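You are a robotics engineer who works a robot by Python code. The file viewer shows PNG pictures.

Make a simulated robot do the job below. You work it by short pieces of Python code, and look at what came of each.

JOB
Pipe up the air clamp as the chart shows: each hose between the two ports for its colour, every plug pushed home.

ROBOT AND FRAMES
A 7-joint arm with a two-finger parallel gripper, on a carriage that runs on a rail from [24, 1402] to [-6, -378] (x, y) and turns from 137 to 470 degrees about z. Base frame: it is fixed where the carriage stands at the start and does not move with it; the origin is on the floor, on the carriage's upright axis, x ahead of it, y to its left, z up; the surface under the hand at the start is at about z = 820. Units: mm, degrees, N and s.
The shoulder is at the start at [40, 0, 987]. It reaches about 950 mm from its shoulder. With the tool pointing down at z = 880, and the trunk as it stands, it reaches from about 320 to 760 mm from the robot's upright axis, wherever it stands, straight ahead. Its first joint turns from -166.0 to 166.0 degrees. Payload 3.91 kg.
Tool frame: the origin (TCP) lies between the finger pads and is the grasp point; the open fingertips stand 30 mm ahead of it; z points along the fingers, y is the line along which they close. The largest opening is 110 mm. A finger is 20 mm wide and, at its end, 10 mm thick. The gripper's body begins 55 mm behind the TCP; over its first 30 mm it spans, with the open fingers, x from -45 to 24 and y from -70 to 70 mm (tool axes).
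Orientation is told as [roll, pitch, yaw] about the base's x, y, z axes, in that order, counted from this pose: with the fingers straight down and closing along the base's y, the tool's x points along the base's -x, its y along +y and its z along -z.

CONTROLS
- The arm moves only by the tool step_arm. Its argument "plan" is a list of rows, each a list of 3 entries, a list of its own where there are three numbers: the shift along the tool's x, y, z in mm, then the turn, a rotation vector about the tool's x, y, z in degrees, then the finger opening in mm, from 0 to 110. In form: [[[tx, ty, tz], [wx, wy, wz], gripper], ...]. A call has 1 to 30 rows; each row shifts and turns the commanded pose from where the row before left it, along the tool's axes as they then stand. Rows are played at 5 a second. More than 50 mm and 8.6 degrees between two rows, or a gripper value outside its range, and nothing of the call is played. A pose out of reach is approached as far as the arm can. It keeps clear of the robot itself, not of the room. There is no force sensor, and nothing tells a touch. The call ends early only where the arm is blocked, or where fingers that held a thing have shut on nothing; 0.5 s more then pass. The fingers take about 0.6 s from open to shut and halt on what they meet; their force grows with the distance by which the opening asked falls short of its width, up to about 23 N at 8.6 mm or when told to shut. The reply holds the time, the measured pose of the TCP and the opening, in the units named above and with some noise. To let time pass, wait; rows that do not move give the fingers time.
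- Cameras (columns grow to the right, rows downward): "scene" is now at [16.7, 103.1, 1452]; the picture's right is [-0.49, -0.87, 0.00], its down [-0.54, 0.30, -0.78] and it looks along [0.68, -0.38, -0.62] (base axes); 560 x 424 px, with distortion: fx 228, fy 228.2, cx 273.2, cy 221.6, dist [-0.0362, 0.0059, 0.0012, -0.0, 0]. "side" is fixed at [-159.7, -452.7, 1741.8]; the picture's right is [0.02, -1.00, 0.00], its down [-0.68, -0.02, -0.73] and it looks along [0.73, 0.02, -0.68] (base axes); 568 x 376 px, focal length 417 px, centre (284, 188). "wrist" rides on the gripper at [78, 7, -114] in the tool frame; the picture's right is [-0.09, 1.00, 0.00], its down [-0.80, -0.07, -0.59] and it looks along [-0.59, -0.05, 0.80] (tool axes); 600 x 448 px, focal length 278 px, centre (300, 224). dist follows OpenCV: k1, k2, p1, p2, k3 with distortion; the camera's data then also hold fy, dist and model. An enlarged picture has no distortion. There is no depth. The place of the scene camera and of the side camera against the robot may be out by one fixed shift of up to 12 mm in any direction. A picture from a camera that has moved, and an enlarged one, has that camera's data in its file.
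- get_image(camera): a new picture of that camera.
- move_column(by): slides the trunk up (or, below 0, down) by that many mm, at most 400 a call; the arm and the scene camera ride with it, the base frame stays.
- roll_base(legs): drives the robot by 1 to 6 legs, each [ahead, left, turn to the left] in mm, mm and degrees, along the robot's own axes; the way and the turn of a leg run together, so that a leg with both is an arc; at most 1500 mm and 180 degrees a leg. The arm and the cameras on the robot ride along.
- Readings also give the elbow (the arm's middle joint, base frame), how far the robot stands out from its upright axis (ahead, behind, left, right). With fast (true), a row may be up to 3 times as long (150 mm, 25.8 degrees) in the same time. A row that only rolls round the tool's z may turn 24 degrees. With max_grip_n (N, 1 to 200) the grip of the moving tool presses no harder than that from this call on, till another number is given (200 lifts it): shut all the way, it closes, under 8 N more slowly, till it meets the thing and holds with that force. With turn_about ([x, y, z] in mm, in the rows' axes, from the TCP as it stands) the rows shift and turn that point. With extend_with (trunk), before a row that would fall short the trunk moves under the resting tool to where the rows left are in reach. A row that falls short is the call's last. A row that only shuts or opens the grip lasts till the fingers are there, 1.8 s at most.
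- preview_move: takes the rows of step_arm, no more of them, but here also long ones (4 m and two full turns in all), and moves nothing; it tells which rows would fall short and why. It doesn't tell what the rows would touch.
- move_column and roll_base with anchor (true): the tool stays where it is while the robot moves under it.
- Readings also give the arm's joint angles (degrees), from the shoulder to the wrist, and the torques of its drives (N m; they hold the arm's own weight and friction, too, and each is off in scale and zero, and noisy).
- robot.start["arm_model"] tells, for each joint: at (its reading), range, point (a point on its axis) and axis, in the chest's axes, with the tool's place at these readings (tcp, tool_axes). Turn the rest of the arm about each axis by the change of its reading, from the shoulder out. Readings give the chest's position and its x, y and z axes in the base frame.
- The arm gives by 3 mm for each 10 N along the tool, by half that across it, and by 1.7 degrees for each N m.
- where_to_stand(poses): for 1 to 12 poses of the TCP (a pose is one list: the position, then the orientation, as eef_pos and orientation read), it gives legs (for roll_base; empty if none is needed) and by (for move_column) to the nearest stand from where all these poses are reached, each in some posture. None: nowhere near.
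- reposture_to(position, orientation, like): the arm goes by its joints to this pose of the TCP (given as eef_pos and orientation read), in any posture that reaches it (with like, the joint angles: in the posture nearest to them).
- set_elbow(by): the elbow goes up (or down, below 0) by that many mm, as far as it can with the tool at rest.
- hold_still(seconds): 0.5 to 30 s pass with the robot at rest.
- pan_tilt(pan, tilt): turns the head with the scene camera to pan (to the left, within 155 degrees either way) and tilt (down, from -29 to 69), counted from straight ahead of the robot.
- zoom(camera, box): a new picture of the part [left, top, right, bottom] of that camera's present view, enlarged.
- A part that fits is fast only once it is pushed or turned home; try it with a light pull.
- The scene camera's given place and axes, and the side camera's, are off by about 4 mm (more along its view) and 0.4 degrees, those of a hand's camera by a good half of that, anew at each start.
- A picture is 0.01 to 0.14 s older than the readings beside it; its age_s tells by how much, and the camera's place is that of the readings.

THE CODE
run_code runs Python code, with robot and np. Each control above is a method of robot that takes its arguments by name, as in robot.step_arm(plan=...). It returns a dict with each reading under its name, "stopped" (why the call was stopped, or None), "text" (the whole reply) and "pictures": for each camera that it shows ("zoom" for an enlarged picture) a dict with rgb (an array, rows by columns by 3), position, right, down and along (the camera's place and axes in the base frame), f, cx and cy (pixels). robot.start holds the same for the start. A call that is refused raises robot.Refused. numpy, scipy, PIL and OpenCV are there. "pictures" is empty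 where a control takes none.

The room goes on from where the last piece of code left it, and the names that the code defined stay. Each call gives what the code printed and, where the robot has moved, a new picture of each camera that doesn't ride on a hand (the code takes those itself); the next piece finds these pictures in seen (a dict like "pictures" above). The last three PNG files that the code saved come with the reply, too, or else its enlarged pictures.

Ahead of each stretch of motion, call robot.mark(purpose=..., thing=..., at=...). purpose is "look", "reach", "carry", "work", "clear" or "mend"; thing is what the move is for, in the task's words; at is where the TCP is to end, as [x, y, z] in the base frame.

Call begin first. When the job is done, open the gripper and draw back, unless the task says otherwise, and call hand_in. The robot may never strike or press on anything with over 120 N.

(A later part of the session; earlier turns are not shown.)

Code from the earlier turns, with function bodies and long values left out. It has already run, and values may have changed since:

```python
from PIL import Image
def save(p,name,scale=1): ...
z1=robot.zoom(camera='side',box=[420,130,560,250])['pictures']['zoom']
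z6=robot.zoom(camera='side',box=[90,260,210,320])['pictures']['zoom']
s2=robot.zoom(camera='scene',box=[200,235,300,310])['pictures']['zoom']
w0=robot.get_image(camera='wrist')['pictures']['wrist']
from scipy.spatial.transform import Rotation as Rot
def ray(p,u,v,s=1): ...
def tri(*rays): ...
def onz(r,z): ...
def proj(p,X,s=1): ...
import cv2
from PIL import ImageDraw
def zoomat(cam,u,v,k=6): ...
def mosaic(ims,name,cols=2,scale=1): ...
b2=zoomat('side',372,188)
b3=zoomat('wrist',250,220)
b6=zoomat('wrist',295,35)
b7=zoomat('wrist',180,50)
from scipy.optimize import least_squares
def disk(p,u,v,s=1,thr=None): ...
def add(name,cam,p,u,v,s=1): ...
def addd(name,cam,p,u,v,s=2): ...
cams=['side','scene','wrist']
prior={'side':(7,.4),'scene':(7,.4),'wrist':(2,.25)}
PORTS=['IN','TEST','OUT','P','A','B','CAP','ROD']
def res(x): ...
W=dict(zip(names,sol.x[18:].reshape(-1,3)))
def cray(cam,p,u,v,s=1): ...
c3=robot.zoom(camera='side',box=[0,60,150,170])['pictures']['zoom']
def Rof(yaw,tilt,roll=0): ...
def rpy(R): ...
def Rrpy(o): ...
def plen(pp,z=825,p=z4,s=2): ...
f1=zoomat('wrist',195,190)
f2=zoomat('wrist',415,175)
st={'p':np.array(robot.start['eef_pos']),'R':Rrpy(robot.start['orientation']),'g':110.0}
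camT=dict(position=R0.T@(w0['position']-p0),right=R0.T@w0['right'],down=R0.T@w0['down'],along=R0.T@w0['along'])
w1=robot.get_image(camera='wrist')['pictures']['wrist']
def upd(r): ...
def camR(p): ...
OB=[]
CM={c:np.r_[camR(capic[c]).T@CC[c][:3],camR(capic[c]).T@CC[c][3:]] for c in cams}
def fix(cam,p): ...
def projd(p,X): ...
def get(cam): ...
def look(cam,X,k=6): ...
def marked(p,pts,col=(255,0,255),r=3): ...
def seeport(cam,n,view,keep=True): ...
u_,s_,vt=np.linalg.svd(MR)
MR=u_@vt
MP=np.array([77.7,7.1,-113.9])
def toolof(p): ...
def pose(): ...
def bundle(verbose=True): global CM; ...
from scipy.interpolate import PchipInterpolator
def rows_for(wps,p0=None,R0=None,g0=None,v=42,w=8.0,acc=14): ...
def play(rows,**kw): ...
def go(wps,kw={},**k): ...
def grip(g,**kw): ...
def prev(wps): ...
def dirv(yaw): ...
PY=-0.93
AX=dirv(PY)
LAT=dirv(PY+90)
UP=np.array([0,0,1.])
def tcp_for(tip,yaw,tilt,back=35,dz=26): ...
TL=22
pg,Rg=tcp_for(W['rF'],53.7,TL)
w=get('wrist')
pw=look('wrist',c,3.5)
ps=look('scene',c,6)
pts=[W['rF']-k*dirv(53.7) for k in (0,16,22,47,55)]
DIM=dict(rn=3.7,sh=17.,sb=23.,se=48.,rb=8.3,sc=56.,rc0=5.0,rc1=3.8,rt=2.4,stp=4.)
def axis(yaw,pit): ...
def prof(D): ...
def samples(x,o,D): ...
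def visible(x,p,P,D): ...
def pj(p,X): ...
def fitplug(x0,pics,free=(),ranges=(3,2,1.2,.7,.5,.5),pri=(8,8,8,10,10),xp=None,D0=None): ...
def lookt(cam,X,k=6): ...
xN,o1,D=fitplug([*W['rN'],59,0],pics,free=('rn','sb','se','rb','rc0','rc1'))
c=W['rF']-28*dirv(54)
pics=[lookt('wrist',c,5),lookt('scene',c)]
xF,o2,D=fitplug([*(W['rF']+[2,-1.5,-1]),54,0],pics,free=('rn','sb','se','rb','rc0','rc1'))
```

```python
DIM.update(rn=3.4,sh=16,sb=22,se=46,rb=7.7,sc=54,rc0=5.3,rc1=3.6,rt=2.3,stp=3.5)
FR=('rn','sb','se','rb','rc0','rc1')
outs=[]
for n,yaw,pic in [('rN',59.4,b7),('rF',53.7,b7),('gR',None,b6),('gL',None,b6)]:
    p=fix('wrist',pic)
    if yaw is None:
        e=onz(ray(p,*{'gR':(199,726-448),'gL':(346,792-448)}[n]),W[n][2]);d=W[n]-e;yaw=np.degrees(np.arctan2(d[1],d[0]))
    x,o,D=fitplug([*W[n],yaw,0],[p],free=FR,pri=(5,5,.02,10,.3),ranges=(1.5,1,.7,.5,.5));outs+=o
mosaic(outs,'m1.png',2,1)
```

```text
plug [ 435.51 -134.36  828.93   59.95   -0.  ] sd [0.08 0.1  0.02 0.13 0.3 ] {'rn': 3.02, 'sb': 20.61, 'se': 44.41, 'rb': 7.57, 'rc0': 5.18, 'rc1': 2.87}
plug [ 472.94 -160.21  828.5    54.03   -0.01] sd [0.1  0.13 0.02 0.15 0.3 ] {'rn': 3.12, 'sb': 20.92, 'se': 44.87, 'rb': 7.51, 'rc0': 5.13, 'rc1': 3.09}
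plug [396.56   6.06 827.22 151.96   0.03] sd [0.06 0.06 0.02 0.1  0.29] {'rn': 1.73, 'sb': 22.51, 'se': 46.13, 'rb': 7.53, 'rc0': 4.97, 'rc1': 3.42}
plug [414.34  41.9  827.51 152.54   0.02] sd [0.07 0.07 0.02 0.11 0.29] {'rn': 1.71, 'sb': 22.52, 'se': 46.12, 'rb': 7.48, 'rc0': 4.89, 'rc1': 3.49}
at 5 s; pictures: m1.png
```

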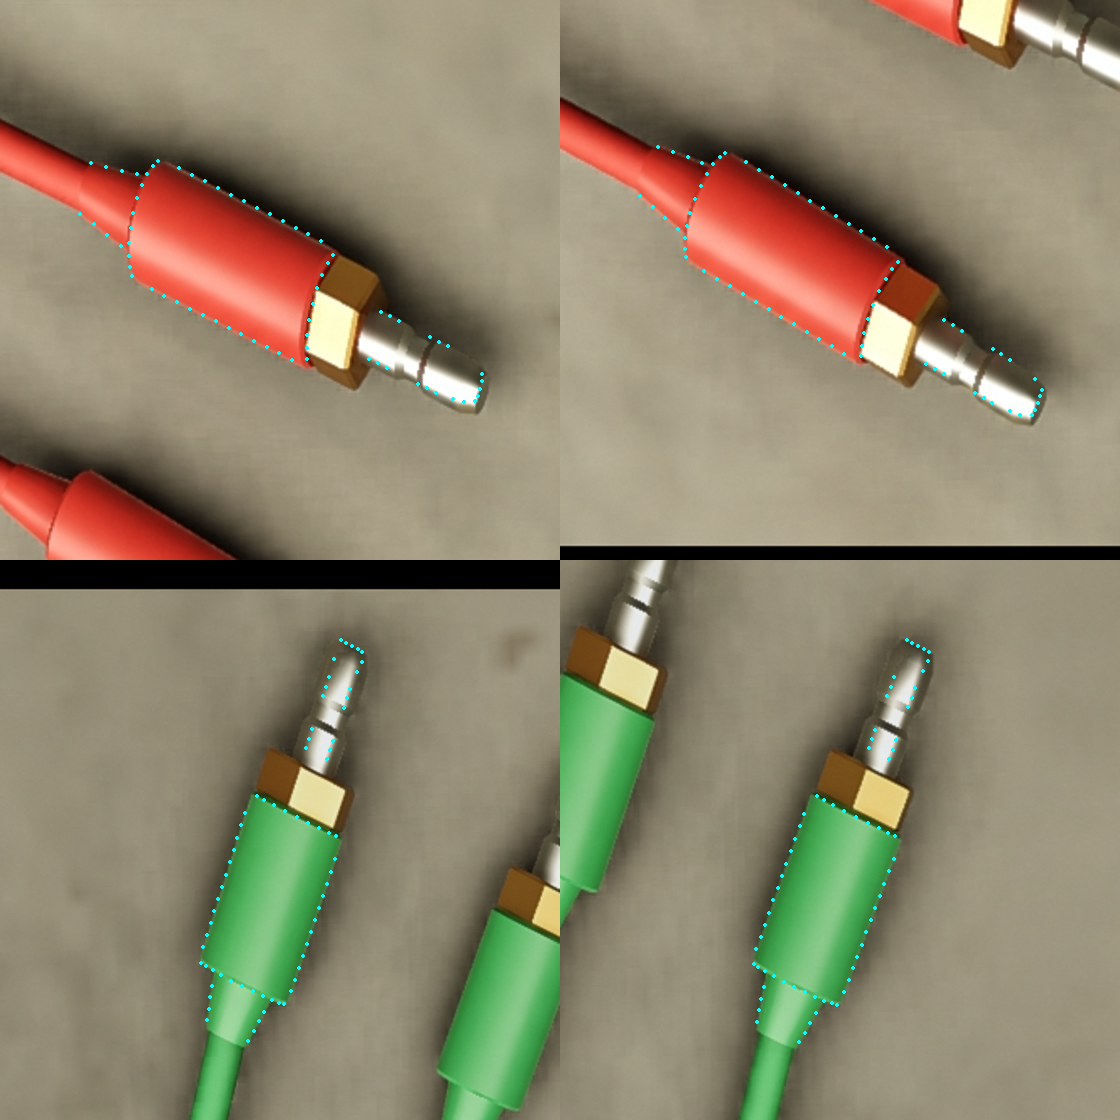

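```python
DIM.update(rn=3.6,sh=16,sb=22.3,se=45.7,rb=7.5,sc=54,rc0=5.05,rc1=3.45,rt=2.4,stp=3.0)
_vis=visible
def visible(x,p,P,D):
    K=samples(x,p['position'],D)[2]
    return _vis(x,p,P,D)&((K!='n')|p.get('nip',False))
def bundle(verbose=True):
    global CM,VE
    nm=sorted(set(o[0] for o in OB));views=sorted(set(o[2] for o in OB))
    ni=np.array([nm.index(o[0]) for o in OB]);ci=np.array([cams.index(o[1]) for o in OB]);vi=np.array([views.index(o[2]) for o in OB])
    O=np.array([o[3] for o in OB]);RR=np.array([o[4] for o in OB]);D=np.array([o[5] for o in OB])
    sg=np.array([0.12 if o[0] in PORTS else 0.25 if o[0].endswith('_c') else 1.0 for o in OB]);pi=[nm.index(n) for n in PORTS]
    pr=np.array([[prior[c][0]]*3+[prior[c][1]]*3 for c in cams]);nv=len(views)
    vs=np.array([[.01]*3+[.001]*3 if v.startswith('side') else [.5]*3+[.08]*3 if v.startswith('wrist') else [.5]*3+[.03]*3 for v in views])
    def f(x):
        C=x[:18].reshape(3,6);V=x[18:18+6*nv].reshape(-1,6)*vs;X=x[18+6*nv:].reshape(-1,3)
        o=O+np.einsum('nij,nj->ni',RR,C[ci,:3])+V[vi,:3]
        d=Rot.from_rotvec(np.einsum('nij,nj->ni',RR,C[ci,3:])+V[vi,3:],degrees=True).apply(D)
        z=X[pi,2];xx=X[pi,0]-np.polyval(np.polyfit(X[pi,1],X[pi,0],1),X[pi,1])
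        return np.r_[(C/pr).ravel(),(V/vs).ravel(),(np.cross(X[ni]-o,d)/sg[:,None]).ravel(),(z-z.mean())/0.05,xx/0.1]
    s=least_squares(f,np.r_[np.ravel([CM[c] for c in cams]),np.zeros(6*nv),np.ravel([W[n] for n in nm])],max_nfev=8)
    CM=dict(zip(cams,s.x[:18].reshape(3,6)));W.update(zip(nm,s.x[18+6*nv:].reshape(-1,3)));VE=dict(zip(views,s.x[18:18+6*nv].reshape(-1,6)*vs))
    if verbose:
        print('cost',s.cost,len(OB));print(s.x[:18].reshape(3,6));print(VE)
        for n in PORTS: print(n,W[n])
def addplug(n,x0,p,view):
    x,o,D=fitplug(x0,[p],pri=(5,5,.5,3,.3),ranges=(2.5,1.5,1,.7,.5))
    c=x[:3]-34*axis(x[3],x[4]);u,v=proj(p,c);oo,d=ray(p['raw'],u,v);OB.append((n+'_c',p['cam'],view,oo,camR(p['raw']),d));W[n+'_c']=c
    return o
outs=[]
x0={'rN':[437.5,-133.2,826,59.7,0],'rF':[475,-160.2,826,53.7,0],'gR':[396.6,6,826.5,152,0],'gL':[414.5,42,826.5,152.5,0]}
for n in x0:
    c=np.array(x0[n][:3])-28*dirv(x0[n][3])
    outs+=addplug(n,x0[n],fix('wrist',b7 if n[0]=='r' else b6),'wrist0')
    outs+=addplug(n,x0[n],fix('side',z6),'side0')
    if n[0]=='g': outs+=addplug(n,x0[n],fix('scene',s2),'scene0')
    if n!='rF': outs+=addplug(n,x0[n],look('scene',c),'scene2')
    if n[0]=='r': outs+=addplug(n,x0[n],lookt('wrist',c,5),'wrist2')
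ims=[seeport('scene',n,'scene2') for n in ['IN','TEST','OUT']]+[seeport('wrist','OUT','wrist2')]
bundle();print({n:W[n] for n in W if n.endswith('_c')})
mosaic(outs+ims[-1:],'m1.png',6,.5)
```

```text
plug [ 436.51 -134.12  826.33   59.51   -0.23] sd [0.14 0.2  0.49 0.24 0.28] {}
plug [ 437.79 -133.64  826.     59.41    0.04] sd [0.44 0.27 0.5  0.51 0.3 ] {}
plug [ 437.26 -133.99  826.03   58.99    0.07] sd [0.41 0.2  0.49 0.44 0.29] {}
plug [ 438.92 -134.26  827.26   59.52    0.13] sd [0.15 0.28 0.34 0.15 0.25] {}
plug [ 474.02 -160.62  826.21   53.33   -0.17] sd [0.15 0.24 0.49 0.27 0.29] {}
plug [ 474.95 -159.95  826.     53.7     0.07] sd [0.44 0.28 0.5  0.5  0.29] {}
plug [ 476.51 -161.    827.63   53.29    0.18] sd [0.18 0.21 0.23 0.14 0.19] {}
plug [396.82   5.89 826.81 151.98  -0.09] sd [0.09 0.14 0.48 0.22 0.29] {}
plug [397.57   6.12 826.5  152.13   0.01] sd [0.39 0.38 0.5  0.55 0.29] {}
plug [397.31   5.85 826.48 152.09   0.04] sd [0.41 0.31 0.5  0.5  0.28] {}
plug [396.44   5.57 826.53 152.25  -0.06] sd [0.38 0.3  0.49 0.43 0.28] {}
plug [414.61  41.72 826.66 152.64  -0.04] sd [0.08 0.13 0.48 0.21 0.29] {}
plug [415.32  42.02 826.52 152.61  -0.02] sd [0.4  0.4  0.5  0.58 0.29] {}
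plug [414.73  41.92 826.53 152.41  -0.13] sd [0.45 0.33 0.5  0.52 0.3 ] {}
plug [414.38  41.34 826.52 152.85  -0.03] sd [0.39 0.33 0.49 0.44 0.28] {}
IN scene -0.1 0.5 118
TEST scene 0.0 0.8 101
OUT scene -0.0 0.3 92
OUT wrist -17.9 11.4 2309
cost 13.875600505437594 77
[[-6.54 -0.57 -0.53  0.25 -0.16 -0.31]
 [-2.88  3.62 -6.26 -0.03 -0.15  0.18]
 [-1.26  0.87  1.21 -0.09  0.16  0.02]]
{'scene0': array([-0.13, -0.2 , -0.01, -0.  ,  0.01, -0.01]), 'scene1': array([ 0.08,  0.13, -0.04,  0.  , -0.  ,  0.01]), 'scene2': array([ 0.03,  0.1 ,  0.06,  0.  , -0.01,  0.  ]), 'side0': array([-0.,  0.,  0., -0., -0.,  0.]), 'wrist0': array([ 0.27, -0.22, -0.02, -0.06, -0.02, -0.02]), 'wrist1': array([-0.17, -0.05,  0.34,  0.02, -0.02,  0.01]), 'wrist2': array([-0.07,  0.2 , -0.33, -0.  ,  0.05,  0.04])}
IN [755.76 -70.64 881.4 ]
TEST [ 753.87 -198.53  881.4 ]
OUT [ 752.87 -262.55  881.4 ]
P [ 751.09 -382.45  881.41]
A [ 750.19 -440.26  881.4 ]
B [ 749.41 -498.18  881.41]
CAP [ 747.79 -605.05  881.4 ]
ROD [ 745.48 -754.94  881.39]
{'rN_c': array([ 421.83, -163.7 ,  828.42]), 'rF_c': array([ 456.12, -188.03,  828.45]), 'gR_c': array([429.39, -10.82, 828.26]), 'gL_c': array([447.33,  25.28, 828.14])}
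at 5 s; pictures: m1.png
```

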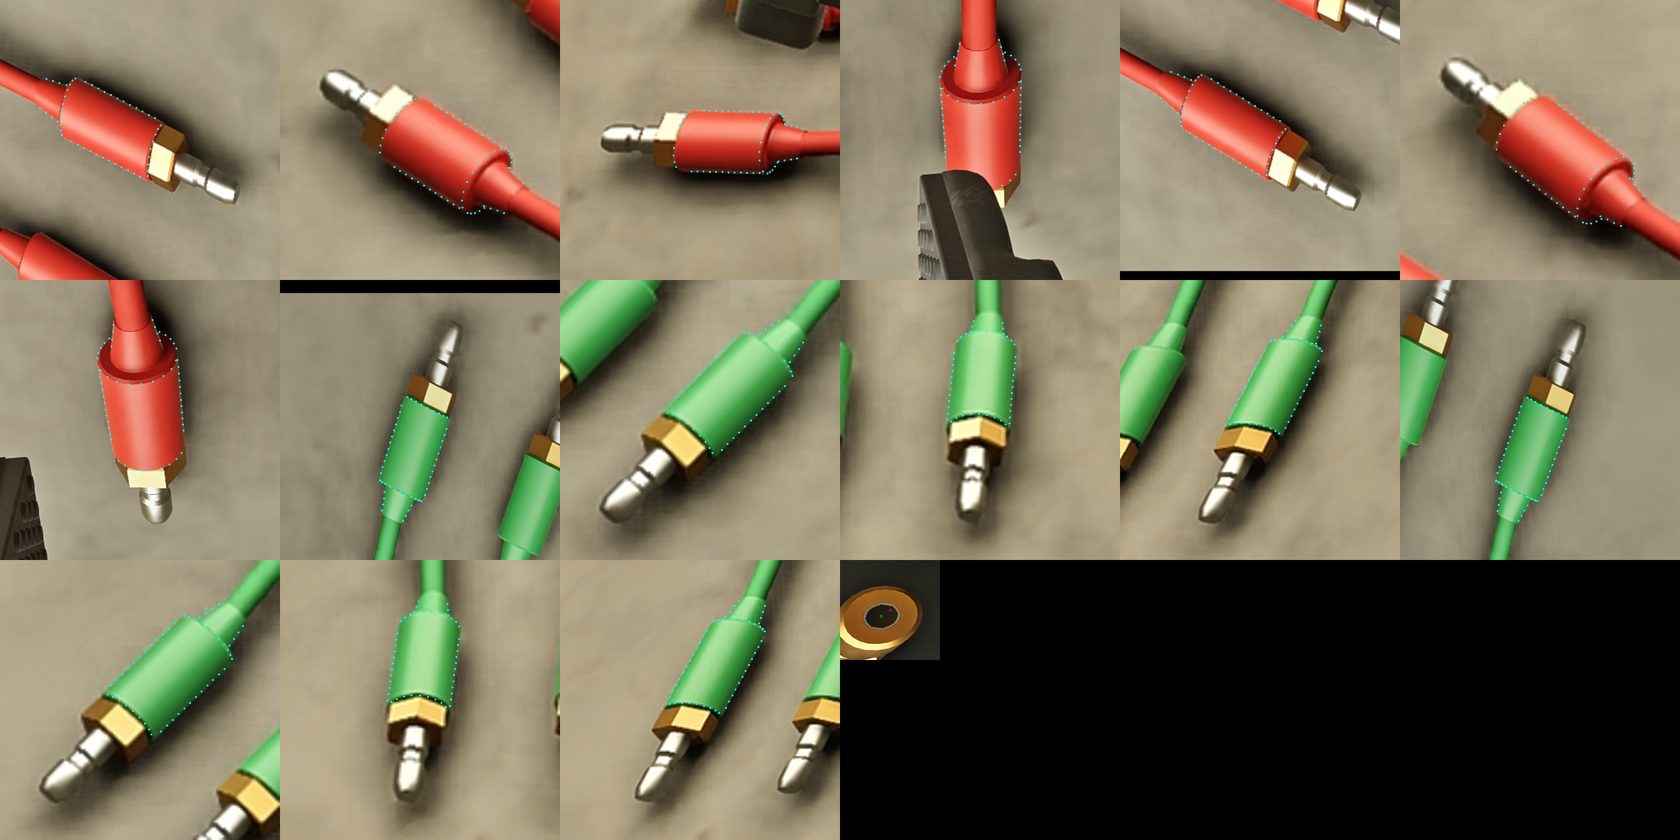

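```python
tp,tR=pose()
f3=look('wrist',tp+tR@[0,0,30],6); save(f3,'m1.png',2)
im=[Image.fromarray(f1['rgb']).crop((280,90,430,340)).resize((600,1000),Image.BICUBIC),Image.fromarray(f2['rgb']).crop((150,90,300,340)).resize((600,1000),Image.BICUBIC)]
mosaic(im,'m2.png',2,1)
```

```text
at 5 s; pictures: m1.png, m2.png
```

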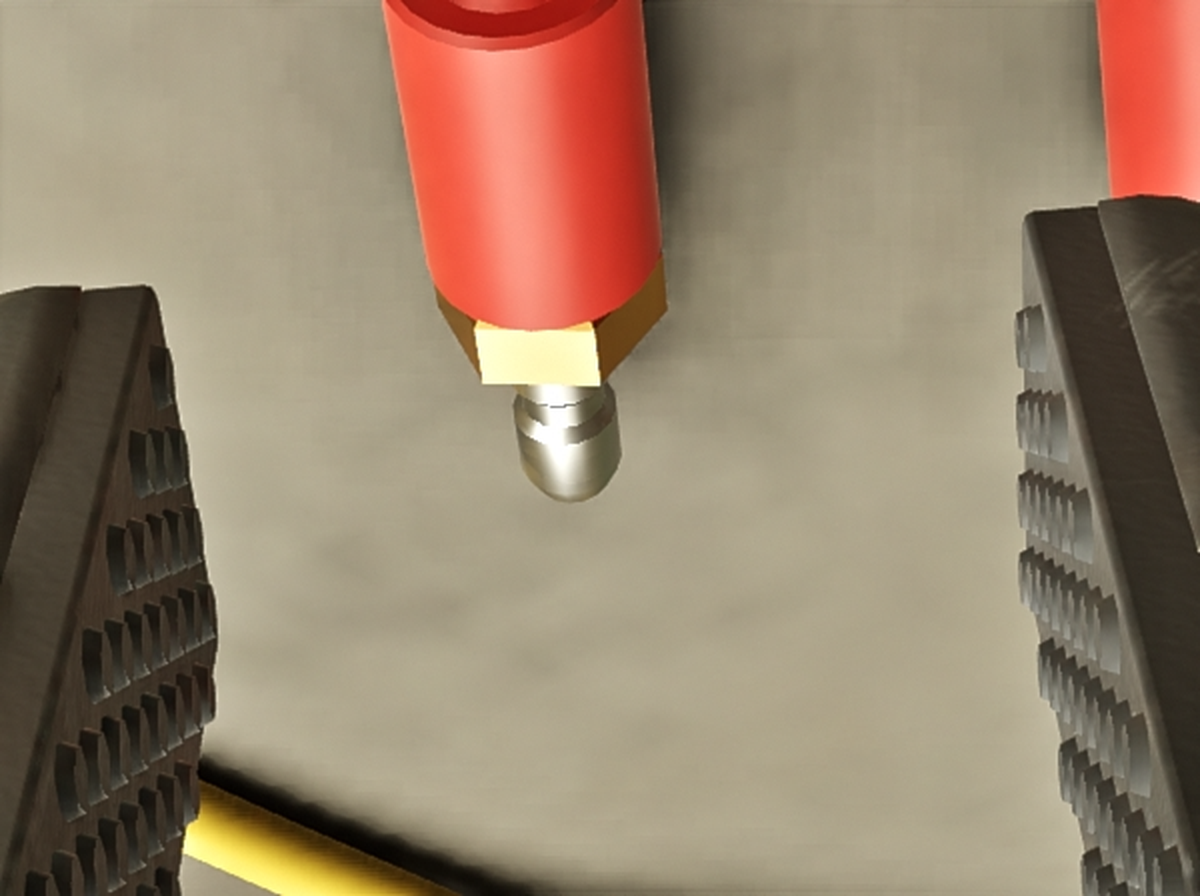

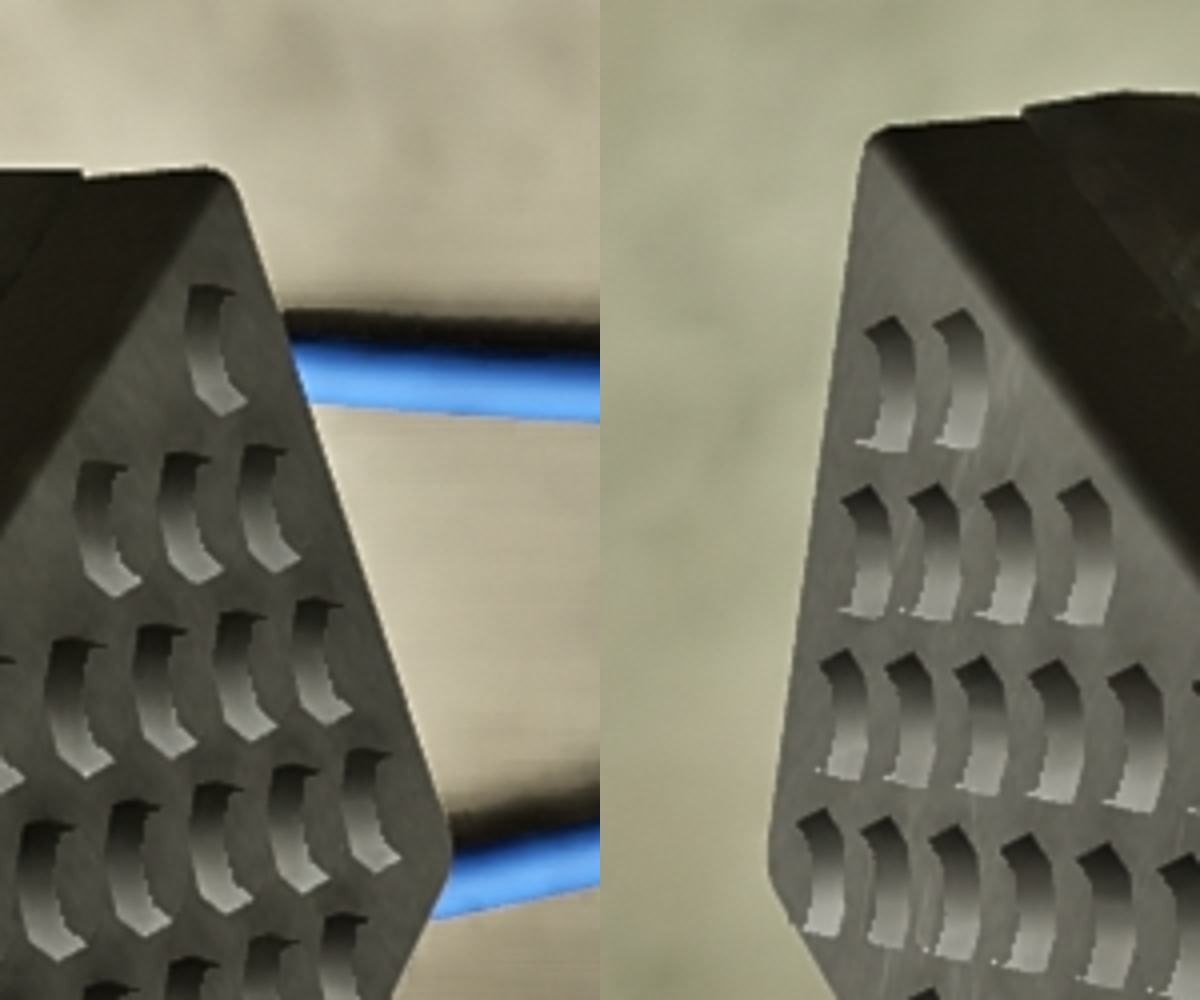

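```python
def tray(p,u,v,s=1):
    raw=p.get('raw',p);q=fix('wrist',raw);tp,tR=toolof(raw);o,d=ray(q,u,v,s);return tR.T@(o-tp),tR.T@d
FO=[(f1,280+228/4,90+164/4,1,-1,110.15,0),(f2,150+267/4,90+128/4,1,1,110.15,0),(f3,153,284,2,-1,38.5,0),(f3,1025,211,2,1,38.5,0),(f1,280+458/4,90+866/4,1,-1,110.15,1),(f2,150+165/4,90+878/4,1,1,110.15,1)]
def f(x):
    r=[]
    for p,u,v,s,sg,g,k in FO:
        o,d=tray(p,u,v,s);r+=list(np.cross(np.array([x[0] if k==0 else x[4],x[1]+sg*(g/2+x[3]),x[2]])-o,d))
    return r
s=least_squares(f,[10,0,30,1,-10]);print(s.x,s.cost)
```

```text
[10.03  0.25 30.9   1.21 -9.73] 0.03560493662744647
at 5 s; pictures: none, as the robot has not moved
```

```python
def sync(w=1.0,cam=0.5):
    p,R=pose();pm=cam*p+(1-cam)*st['mp'];Rm=Rot.from_matrix([R,st['mR']]).mean([cam,1-cam]).as_matrix()
    st['p']=w*pm+(1-w)*st['p'];st['R']=Rot.from_matrix([Rm,st['R']]).mean([w,1-w]).as_matrix()
def mark(pu,th,at): robot.mark(purpose=pu,thing=th,at=[float(a) for a in at])
sync()
pg,Rg=tcp_for(W['rF_c'],53.4,TL,back=-1,dz=26.8)
go([(pg,Rg,36)],v=25,acc=12)
grip(0)
def inhand(x):
    tp,tR=pose();return tR.T@(x[:3]-tp),tR.T@axis(x[3],x[4])
def fromhand(h):
    tp,tR=pose();a=tR@h[1];return np.r_[tp+tR@h[0],np.degrees(np.arctan2(a[1],a[0])),np.degrees(np.arcsin(a[2]))]
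def showh(h): print('in hand tip',h[0],'ctr',h[0]-34*h[1],'tilt',round(np.degrees(np.arctan2(h[1][2],-h[1][0])),2),'side',round(np.degrees(np.arcsin(h[1][1])),2))
c=W['rF_c']
pw=lookt('wrist',c,5);ps=lookt('scene',c)
x,o,D=fitplug([*(c+34*dirv(53.4)),53.4,0],[pw]);H=inhand(x);showh(H)
mosaic(o+[ps],'m1.png',2,1)
```

```text
4 rows t 6.7 at [ 451.47 -194.34  853.75] [ -0.14 -21.82  53.52] err [0.74 0.94 0.45] [-0.14  0.18  0.12] read-cam [ 0.83 -0.66 -0.65] grip 35.9 J [-2.5, 21.4, 17.5, 127.6, 24.1, 15.4, -58.3] tq [-0.28, -14.7, 0.8, -5.69, 0.04, -0.24, 0.06]
1 rows t 7.3 at [ 451.5  -194.46  853.76] [ -0.15 -21.82  53.52] err [0.77 0.83 0.46] [-0.15  0.18  0.12] read-cam [ 0.8  -0.64 -0.66] grip 13.8 J [-2.5, 21.4, 17.5, 127.6, 24.1, 15.4, -58.3] tq [-0.2, -15.28, 0.82, -5.5, 0.1, -0.15, 0.0]
plug [ 476.44 -160.55  827.96   53.49    0.62] sd [0.19 0.2  0.17 0.16 0.18] {}
in hand tip [-29.48   0.21  39.6 ] ctr [ 2.22  0.19 27.3 ] tilt 21.2 side 0.03
at 7 s; pictures: scene, side, m1.png
```

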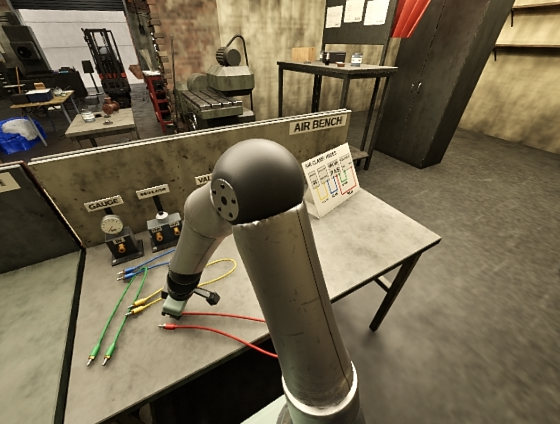

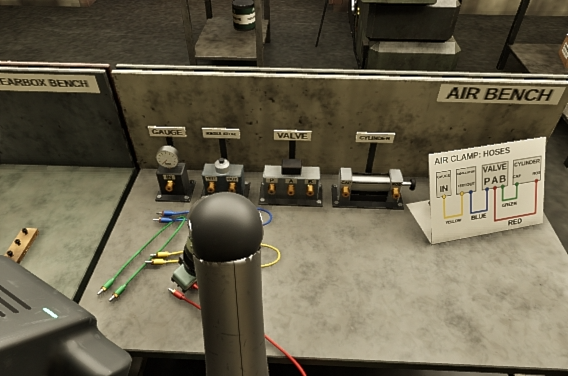

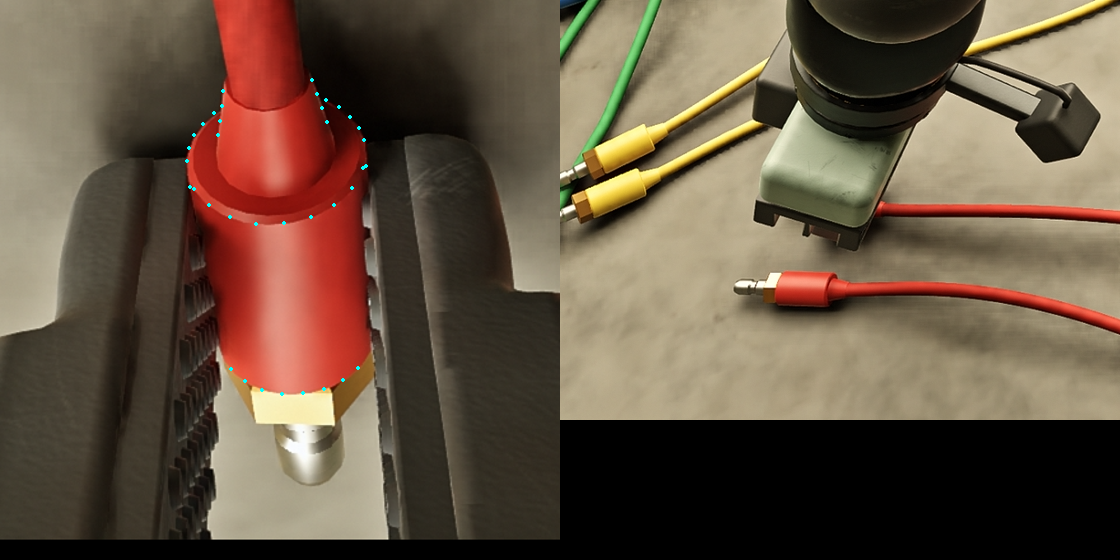

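```python
W1=fix('wrist',w1);Z1=fix('side',z1)
print('chart top',tri(ray(W1,90,595,2),ray(Z1,132,76)),'bot',tri(ray(W1,141,338,2),ray(Z1,141,357)),'foot',tri(ray(W1,254,459,2),ray(Z1,62,232)))
tp,tR=pose()
pp=look('scene',tp-70*tR[:,2],6)
def box(im,p,lo,hi,col,tp,tR):
    D=ImageDraw.Draw(im);import itertools
    C=list(itertools.product(*zip(lo,hi)))
    for a in C:
        for b in C:
            if sum(i!=j for i,j in zip(a,b))==1: D.line([tuple(proj(p,tp+tR@np.array(a))),tuple(proj(p,tp+tR@np.array(b)))],fill=col)
im=Image.fromarray(pp['rgb']);box(im,pp,(-24,-70,-90),(24,70,-45),(255,0,255),tp,tR)
C3=fix('side',c3);im2=Image.fromarray(c3['rgb']);box(im2,C3,(-24,-70,-90),(24,70,-45),(255,0,255),*toolof(w0))
mosaic([im,im2],'m1.png',2,1.3)
```

```text
chart top (array([ 739.09, -810.87, 1047.37]), [0.4, 0.4]) bot (array([ 611.26, -842.52,  826.58]), [0.1, 0.1]) foot (array([ 770.78, -801.22,  825.26]), [0.1, 0.1])
at 7 s; pictures: m1.png
```

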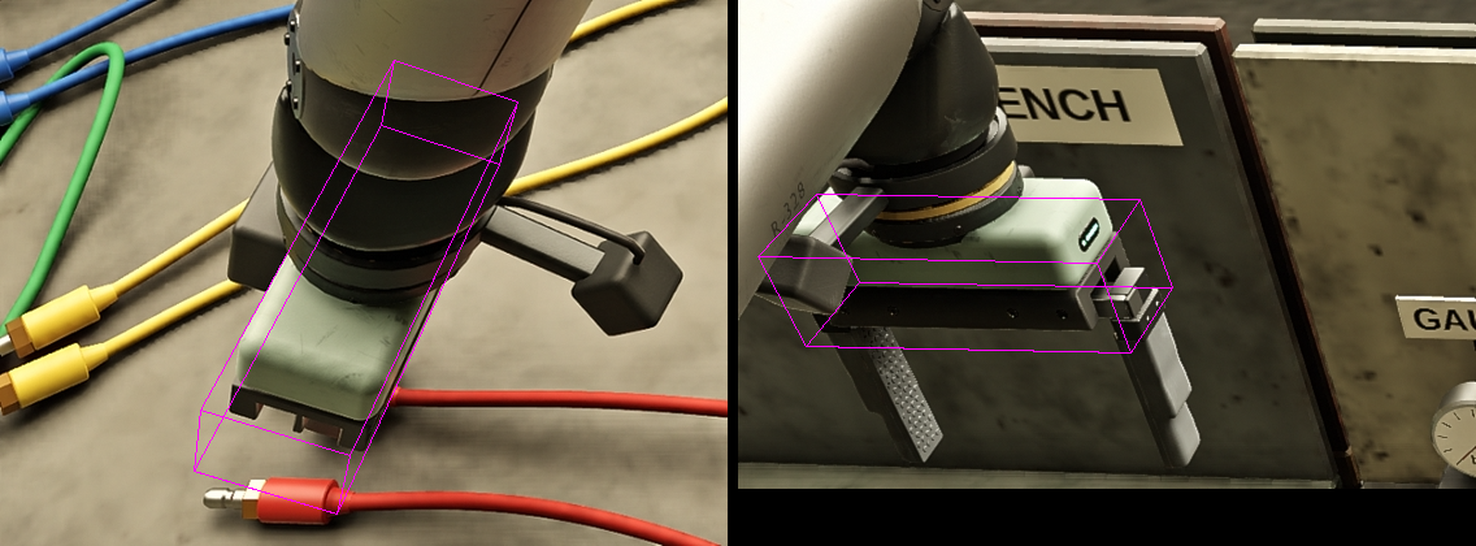

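```python
def htilt(h): return np.degrees(np.arctan2(h[1][2],-h[1][0]))
def at_port(n,h,depth,roll=0,tilt=None):
    R=Rof(PY,htilt(h) if tilt is None else tilt,roll);return W[n]+depth*AX-R@h[0],R
ROLL=-14
pp,Rp=at_port('ROD',H,-14,ROLL,21.7)
mark('carry','red hose plug to cylinder ROD port',pp)
p=st['p']
go([(p+[8,-8,55],st['R'],0),(np.array([550,-420,960]),Rof(25,22,-5),0),(pp+[-45,22,12],Rof(2,21.7,ROLL),0),(pp,Rp,0)],v=38)
def measure(n,view=None,ext=('scene','side')):
    global H
    x=fromhand(H);c=x[:3]-22*axis(x[3],x[4])
    pw=lookt('wrist',c,5);x,o,D=fitplug(x,[pw],ranges=(1.5,1,.6,.4,.4));H=inhand(x);showh(H)
    e=x[:3]-W[n];print('tip-port (ax,lat,up)',np.array([e@AX,e@LAT,e[2]]))
    ex=[marked(look(cm,c),[x[:3],W[n],x[:3]-54*axis(x[3],x[4])]) for cm in ext]
    mosaic(o+[marked(pw,[W[n],x[:3]])]+ex,'m1.png',2,1)
    return x,pw
x,pw=measure('ROD')
```

```text
21 rows t 12.1 at [ 695.01 -746.62  906.68] [-15.19 -20.8    4.83] err [5.45 1.35 0.11] [-0.17  0.22  0.26] read-cam [-0.91  1.62  0.02] grip 13.8 J [21.6, 52.5, -14.3, 60.3, 13.9, 43.1, -38.3] tq [-0.11, -27.59, -1.78, -8.7, 0.01, -0.5, 0.03]
plug [ 736.95 -753.05  881.39   -0.19    0.36] sd [0.24 0.14 0.17 0.17 0.18] {}
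in hand tip [-29.59   0.44  39.55] ctr [ 2.15  0.21 27.36] tilt 21.02 side 0.38
tip-port (ax,lat,up) [-8.56  1.75 -0.  ]
at 12 s; pictures: scene, side, m1.png
```

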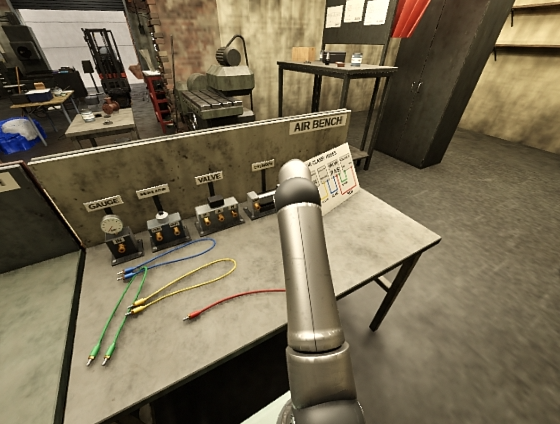

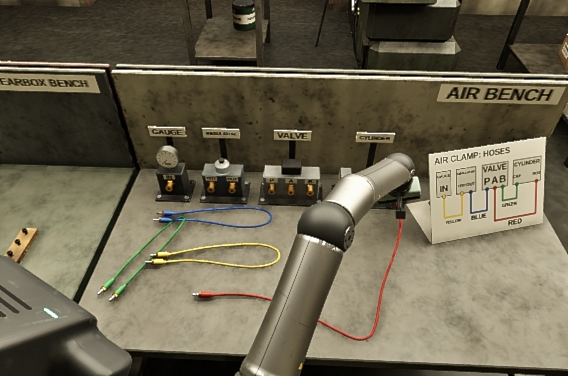

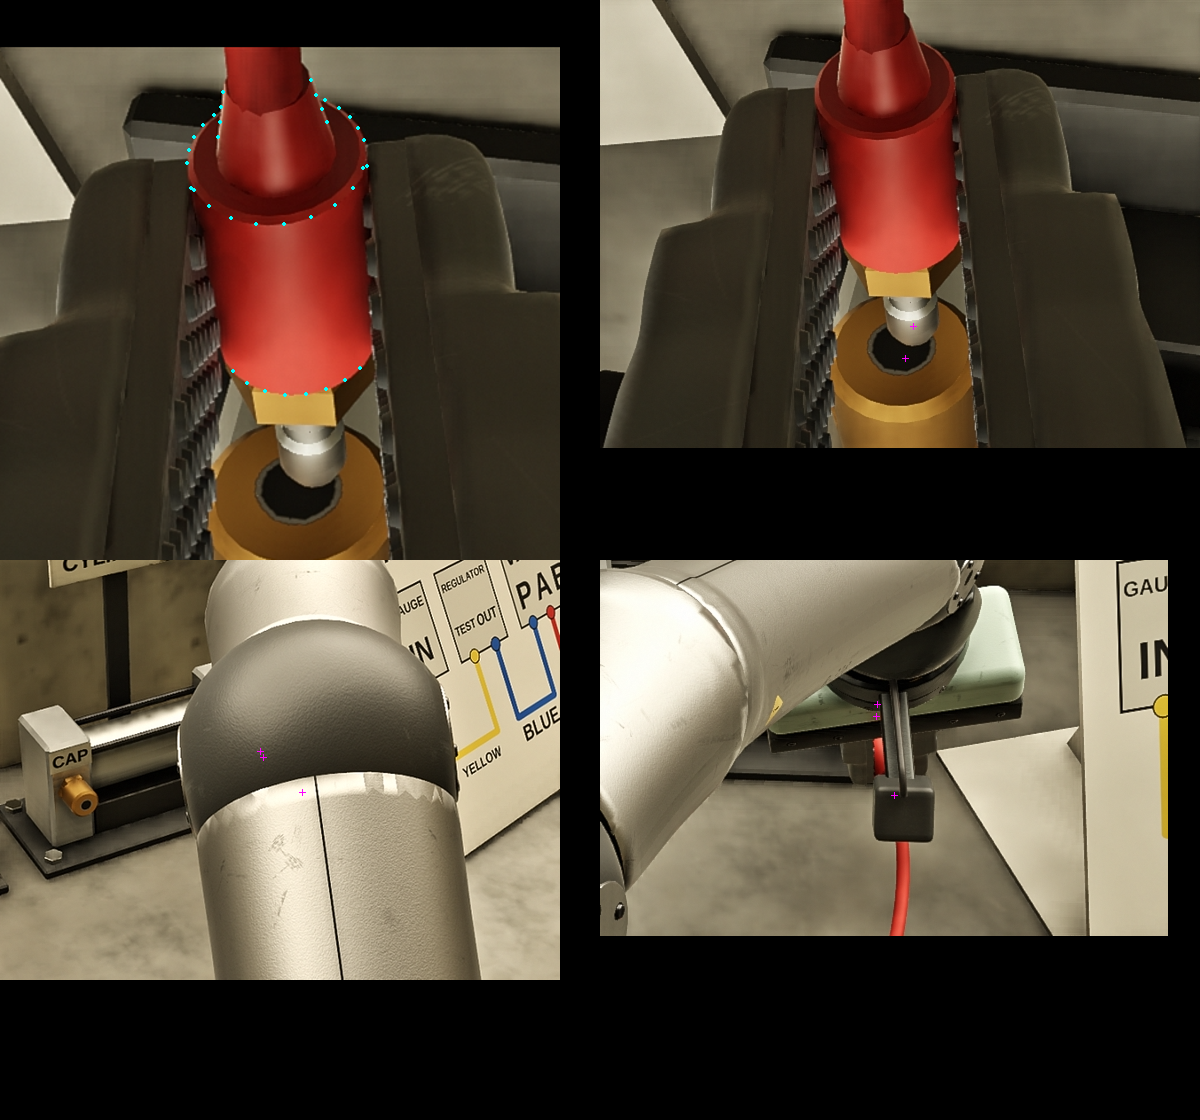

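```python
def unwrap(p,c,s=0,rmax=13,a=None):
    rr=np.arange(0,rmax,.05);th=np.radians(np.arange(0,360,2))
    P=c+s*AX+rr[:,None,None]*(np.cos(th)[None,:,None]*UP+np.sin(th)[None,:,None]*LAT)
    uv=pj(p,P.reshape(-1,3)).reshape(len(rr),len(th),2).astype(np.float32)
    return cv2.remap(p['rgb'],uv[...,0],uv[...,1],cv2.INTER_CUBIC)
def rect(p,c,h=14,n=560):
    g=(np.arange(n)-(n-1)/2)*2*h/n
    P=c-g[:,None,None]*UP-g[None,:,None]*LAT
    uv=pj(p,P.reshape(-1,3)).reshape(n,n,2).astype(np.float32)
    return Image.fromarray(cv2.remap(p['rgb'],uv[...,0],uv[...,1],cv2.INTER_CUBIC))
pr_=look('wrist',W['ROD'],6)
wfull=get('wrist')
mosaic([rect(pr_,W['ROD']),rect(fix('wrist',b3),W['IN']),rect(look('wrist',W['CAP']),W['CAP']),rect(fix('side',b2),W['ROD']),rect(look('wrist',W['B']),W['B']),wfull],'m1.png',3,1)
```

```text
at 12 s; pictures: m1.png
```

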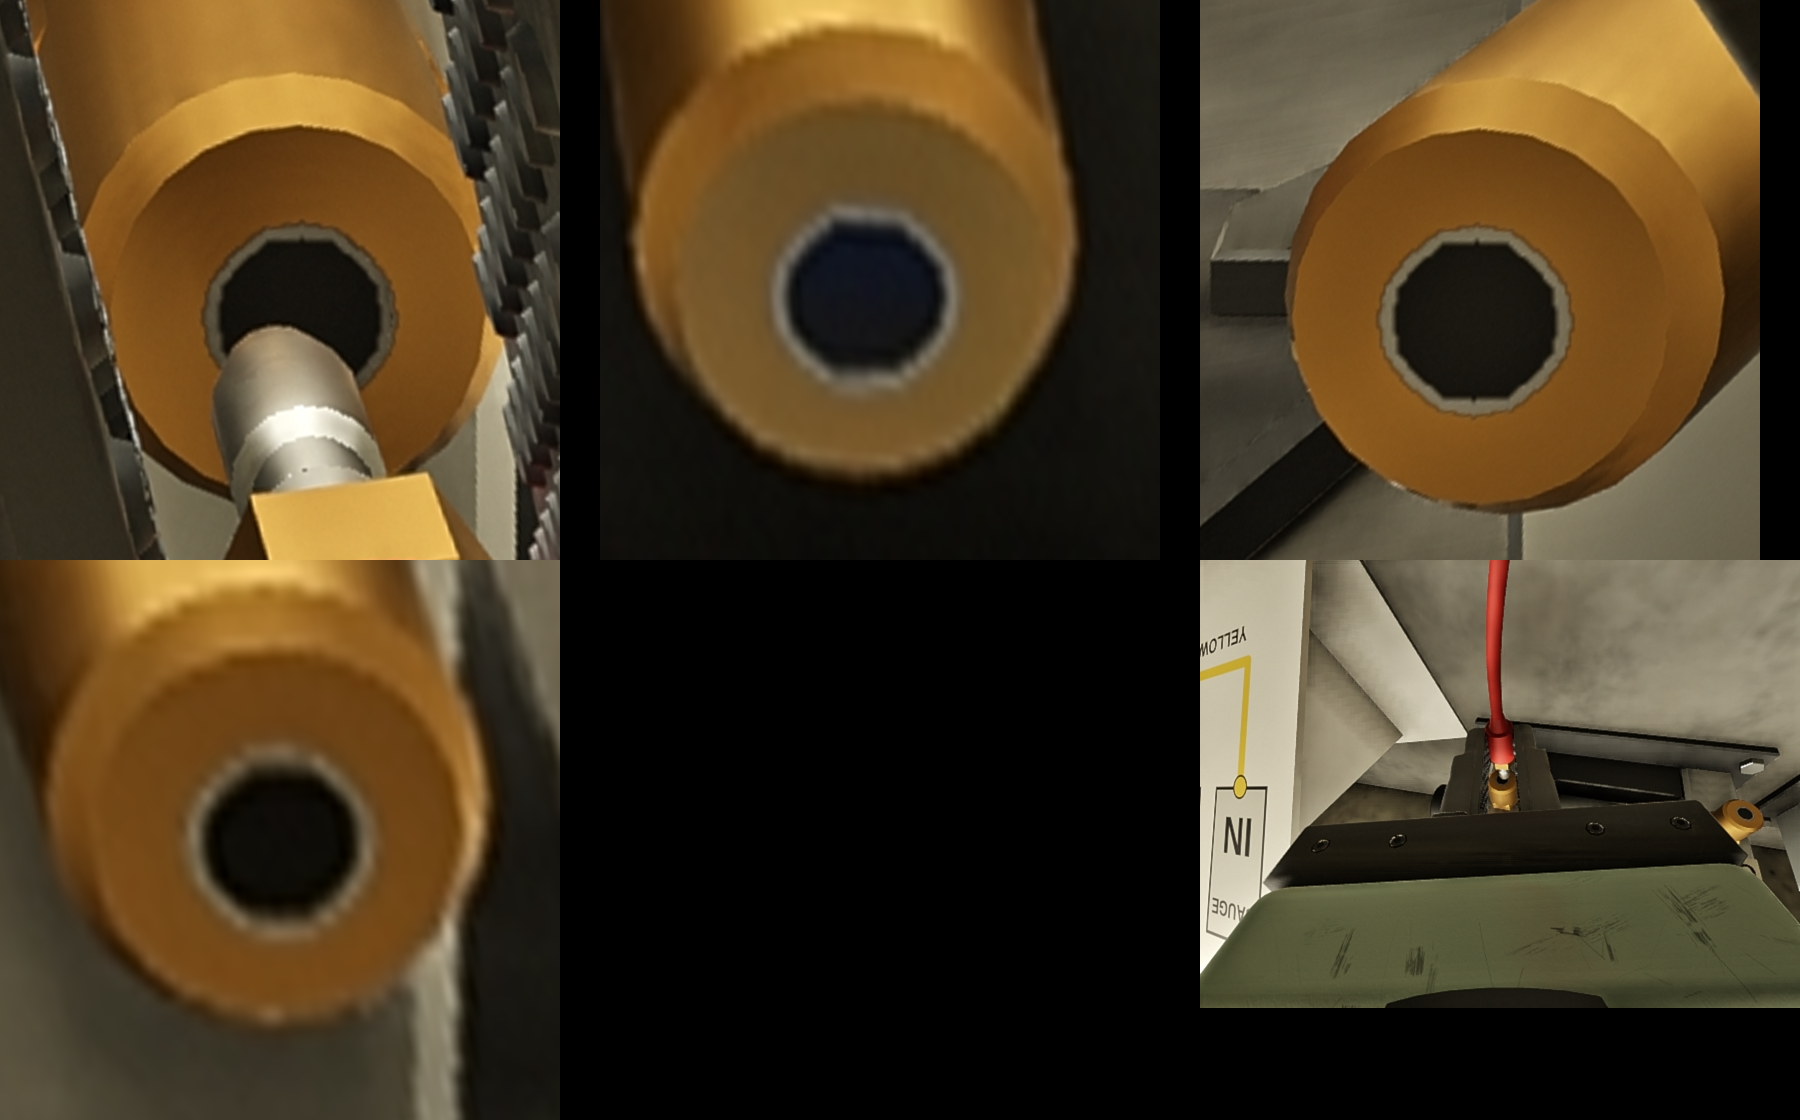

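```python
def fitport(p,c0,x=None,ranges=(1.2,.8,.5,.3,.3),pri=3,rf=9.4,verbose=True):
    im=cv2.GaussianBlur(cv2.cvtColor(p['rgb'],cv2.COLOR_RGB2LAB).astype(np.float32)*np.float32([.8,1.5,1.5]),(0,0),0.9)
    th=np.radians(np.arange(0,360,5));N=np.cos(th)[:,None]*UP+np.sin(th)[:,None]*LAT;T0=np.cross(N,AX)
    v=p['position']-c0;v/=np.linalg.norm(v)
    L=np.r_[N*rf,N*11+1.6*AX];T=np.r_[T0,T0];use=np.r_[N@v>-.25,N@v>.03]
    # coarse: match the dark mouth in the rectified picture
    Rr=np.array(rect(p,c0,14,140)).astype(np.float32);br=((Rr[...,0]-Rr[...,2])>45).astype(np.float32)
    yy,xx=np.mgrid[-40:41,-40:41]/5;r_=np.hypot(xx,yy);tm=(((r_>4.8)&(r_<7.5))*1.-(r_<4.8)*1.4).astype(np.float32)*(yy<2.5)
    sc=cv2.matchTemplate(br,tm.astype(np.float32),cv2.TM_CCORR);j,i=np.unravel_index(sc.argmax(),sc.shape)
    c=c0-(j+40-69.5)/5*UP-(i+40-69.5)/5*LAT
    for rg in ranges:
        P=c+L;uv=pj(p,P);t=pj(p,P+.1*T)-uv;t/=np.linalg.norm(t,axis=1)[:,None];n=np.c_[-t[:,1],t[:,0]]
        vis=_vis(x,p,P,dict(DIM,rn=4.2,rb=8.5,rt=3)) if x is not None else True
        s_=p['f']/((c-p['position'])@p['along']);h=max(2.,rg*s_);k=np.arange(-h-1,h+1.01,.25);pr=0
        for j in(-1.5,0,1.5):
            q=uv[:,None]+n[:,None]*k[None,:,None]+j*t[:,None];pr=pr+cv2.remap(im,q[...,0].astype(np.float32),q[...,1].astype(np.float32),cv2.INTER_CUBIC)/3
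        g=np.linalg.norm(pr[:,4:]-pr[:,:-4],axis=2);kk=k[2:-2];b=(g*np.exp(-.5*(kk/(1.0*h))**2)).argmax(1)
        ok=use&vis&(g.max(1)>2)&(uv.min(1)>h)&(uv[:,0]<im.shape[1]-h)&(uv[:,1]<im.shape[0]-h);q=uv+n*kk[b][:,None];cc=max(.5,rg*s_*.2)
        def f(y):
            e=((pj(p,y+L)-q)*n).sum(1)[ok];return np.r_[(y-c0)/pri,np.sign(e)*np.sqrt(np.log1p((e/cc)**2))*cc/.7]
        s=least_squares(f,c);c=s.x
    o=Image.fromarray(p['rgb']);D=ImageDraw.Draw(o)
    for u,v in pj(p,c+L)[ok]: D.point([u,v],fill=(0,255,255))
    if verbose: print('port',c,c-c0,'sd',np.sqrt(np.diag(np.linalg.inv(s.jac.T@s.jac))),ok.sum())
    return c,o
def addport(n,p,c,view):
    u,v=proj(p,c);o,d=ray(p['raw'],u,v);OB.append((n,p['cam'],view,o,camR(p['raw']),d))
pa=lookt('wrist',W['ROD']);ca,oa=fitport(pa,W['ROD'],x);addport('ROD',pa,ca,'wrist3')
pb=lookt('wrist',W['CAP']);cb,ob=fitport(pb,W['CAP'],x);addport('CAP',pb,cb,'wrist3')
fitport(fix('wrist',b3),W['IN'],pri=30);fitport(fix('wrist',b3),W['TEST'],pri=30)
o1,d1=ray(pa,*proj(pa,ca));o2,d2=ray(pb,*proj(pb,cb))
ct,e=tri((o1,d1),(o2+W['ROD']-W['CAP'],d2));print('two-port',ct,e)
for c in (ca,ct):
    e=x[:3]-c;print(np.array([e@AX,e@LAT,e[2]]))
bundle()
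mosaic([oa,ob],'m1.png',2,1.3)
```

```text
port [ 744.84 -755.72  880.09] [-0.64 -0.78 -1.31] sd [0.79 0.15 0.43] 49
port [ 747.54 -605.27  879.73] [-0.25 -0.22 -1.67] sd [0.27 0.18 0.15] 75
port [748.6  -68.18 890.48] [-7.16  2.46  9.08] sd [2.48 0.59 3.27] 78
port [ 750.73 -195.86  885.14] [-3.14  2.67  3.74] sd [2.36 1.42 3.14] 72
two-port [ 744.52 -755.66  880.22] [0.1, 0.1]
[-7.93  2.55  1.31]
[-7.61  2.49  1.17]
cost 14.837938758995692 79
[[-7.23 -1.25 -1.02  0.19 -0.13 -0.27]
 [-3.55  3.25 -6.78 -0.09 -0.1   0.19]
 [-0.8   1.35  1.27  0.01  0.14  0.07]]
{'scene0': array([-0.02, -0.1 ,  0.02,  0.  ,  0.  , -0.  ]), 'scene1': array([ 0.04,  0.09, -0.06, -0.  ,  0.  ,  0.  ]), 'scene2': array([-0.04,  0.05,  0.05,  0.  , -0.  , -0.  ]), 'side0': array([-0.,  0.,  0., -0., -0.,  0.]), 'wrist0': array([ 0.34, -0.19, -0.06, -0.06, -0.03, -0.02]), 'wrist1': array([-0.21, -0.11,  0.29, -0.  , -0.  ,  0.  ]), 'wrist2': array([-0.18,  0.14, -0.54, -0.01,  0.08,  0.04]), 'wrist3': array([ 0.07,  0.09,  0.3 ,  0.01, -0.02,  0.01])}
IN [755.84 -70.43 880.66]
TEST [ 753.82 -198.41  880.66]
OUT [ 752.76 -262.47  880.66]
P [ 750.86 -382.44  880.67]
A [ 749.91 -440.29  880.66]
B [ 749.07 -498.24  880.67]
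CAP [ 747.35 -605.18  880.66]
ROD [ 744.88 -755.15  880.65]
at 12 s; pictures: m1.png
```

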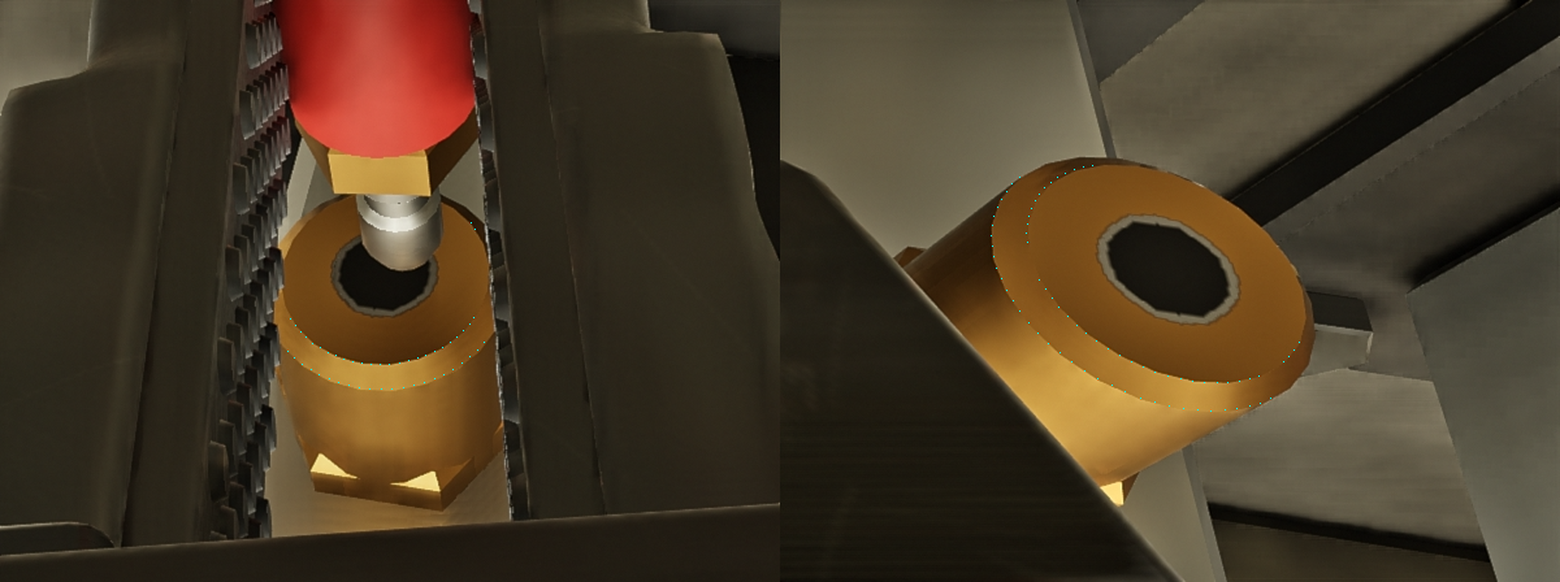

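```python
def shift(ds,g=None,**kw):
    g=st['g'] if g is None else g
    return play([[[float(a) for a in st['R'].T@(d[0]*AX+d[1]*LAT+d[2]*UP)],[0,0,0],float(g)] for d in ds],**kw)
def measure(n,ext=('scene','side'),pp=None):
    global H
    x=fromhand(H);c=x[:3]-22*axis(x[3],x[4])
    pw=lookt('wrist',c,5);x,o,D=fitplug(x,[pw],ranges=(2,1.5,1,.6,.4,.4));H=inhand(x);showh(H)
    pa=lookt('wrist',W[n]);ca,oa=fitport(pa,W[n],x,pri=.7) if (x[:3]-W[n])@AX<-3 else fitport2(pa,W[n],x)
    e=x[:3]-ca;e=np.array([e@AX,e@LAT,e[2]]);print('TIP-PORT (ax,lat,up)',e)
    ex=[look(cm,c) for cm in ext]
    mosaic(o+[oa]+ex,'m1.png',2,1)
    return e,x,pa,ca
import inspect
def fitport2(p,c0,x):
    # no mouth to be seen: start from the known place
    old=cv2.matchTemplate
    def fake(a,b,m):
        s=np.zeros((60,60),np.float32);s[30,30]=1;return s
    cv2.matchTemplate=fake
    try: return fitport(p,c0,x,pri=.7)
    finally: cv2.matchTemplate=old
mark('work','red hose plug into cylinder ROD port',st['p']+26*AX-2.4*LAT-1.2*UP)
shift([(2.5,-2.4,-1.2),(3.5,0,0),(4,0,0),(5,0,0),(5,0,0),(4,0,0),(2.5,0,0)])
e,x,pa,ca=measure('ROD',ext=())
```

```text
7 rows t 13.9 at [ 717.   -747.48  905.44] [-15.03 -20.26   4.78] err [0.99 3.32 0.07] [-0.01  0.76  0.21] read-cam [-0.9  -1.62 -0.24] grip 13.8 J [21.8, 57.4, -14.7, 50.9, 13.4, 48.2, -36.2] tq [-2.19, -28.36, -0.31, -11.58, 0.71, -2.58, 0.08]
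plug [ 759.69 -753.82  879.21   -0.55   -0.17] sd [0.28 0.15 0.18 0.18 0.2 ] {}
in hand tip [-30.33   0.61  40.38] ctr [ 1.39  0.6  28.15] tilt 21.09 side 0.03
port [ 744.75 -753.18  880.28] [-0.13  1.97 -0.38] sd [0.55 0.13 0.35] 34
TIP-PORT (ax,lat,up) [14.95 -0.4  -1.07]
at 14 s; pictures: scene, side, m1.png
```

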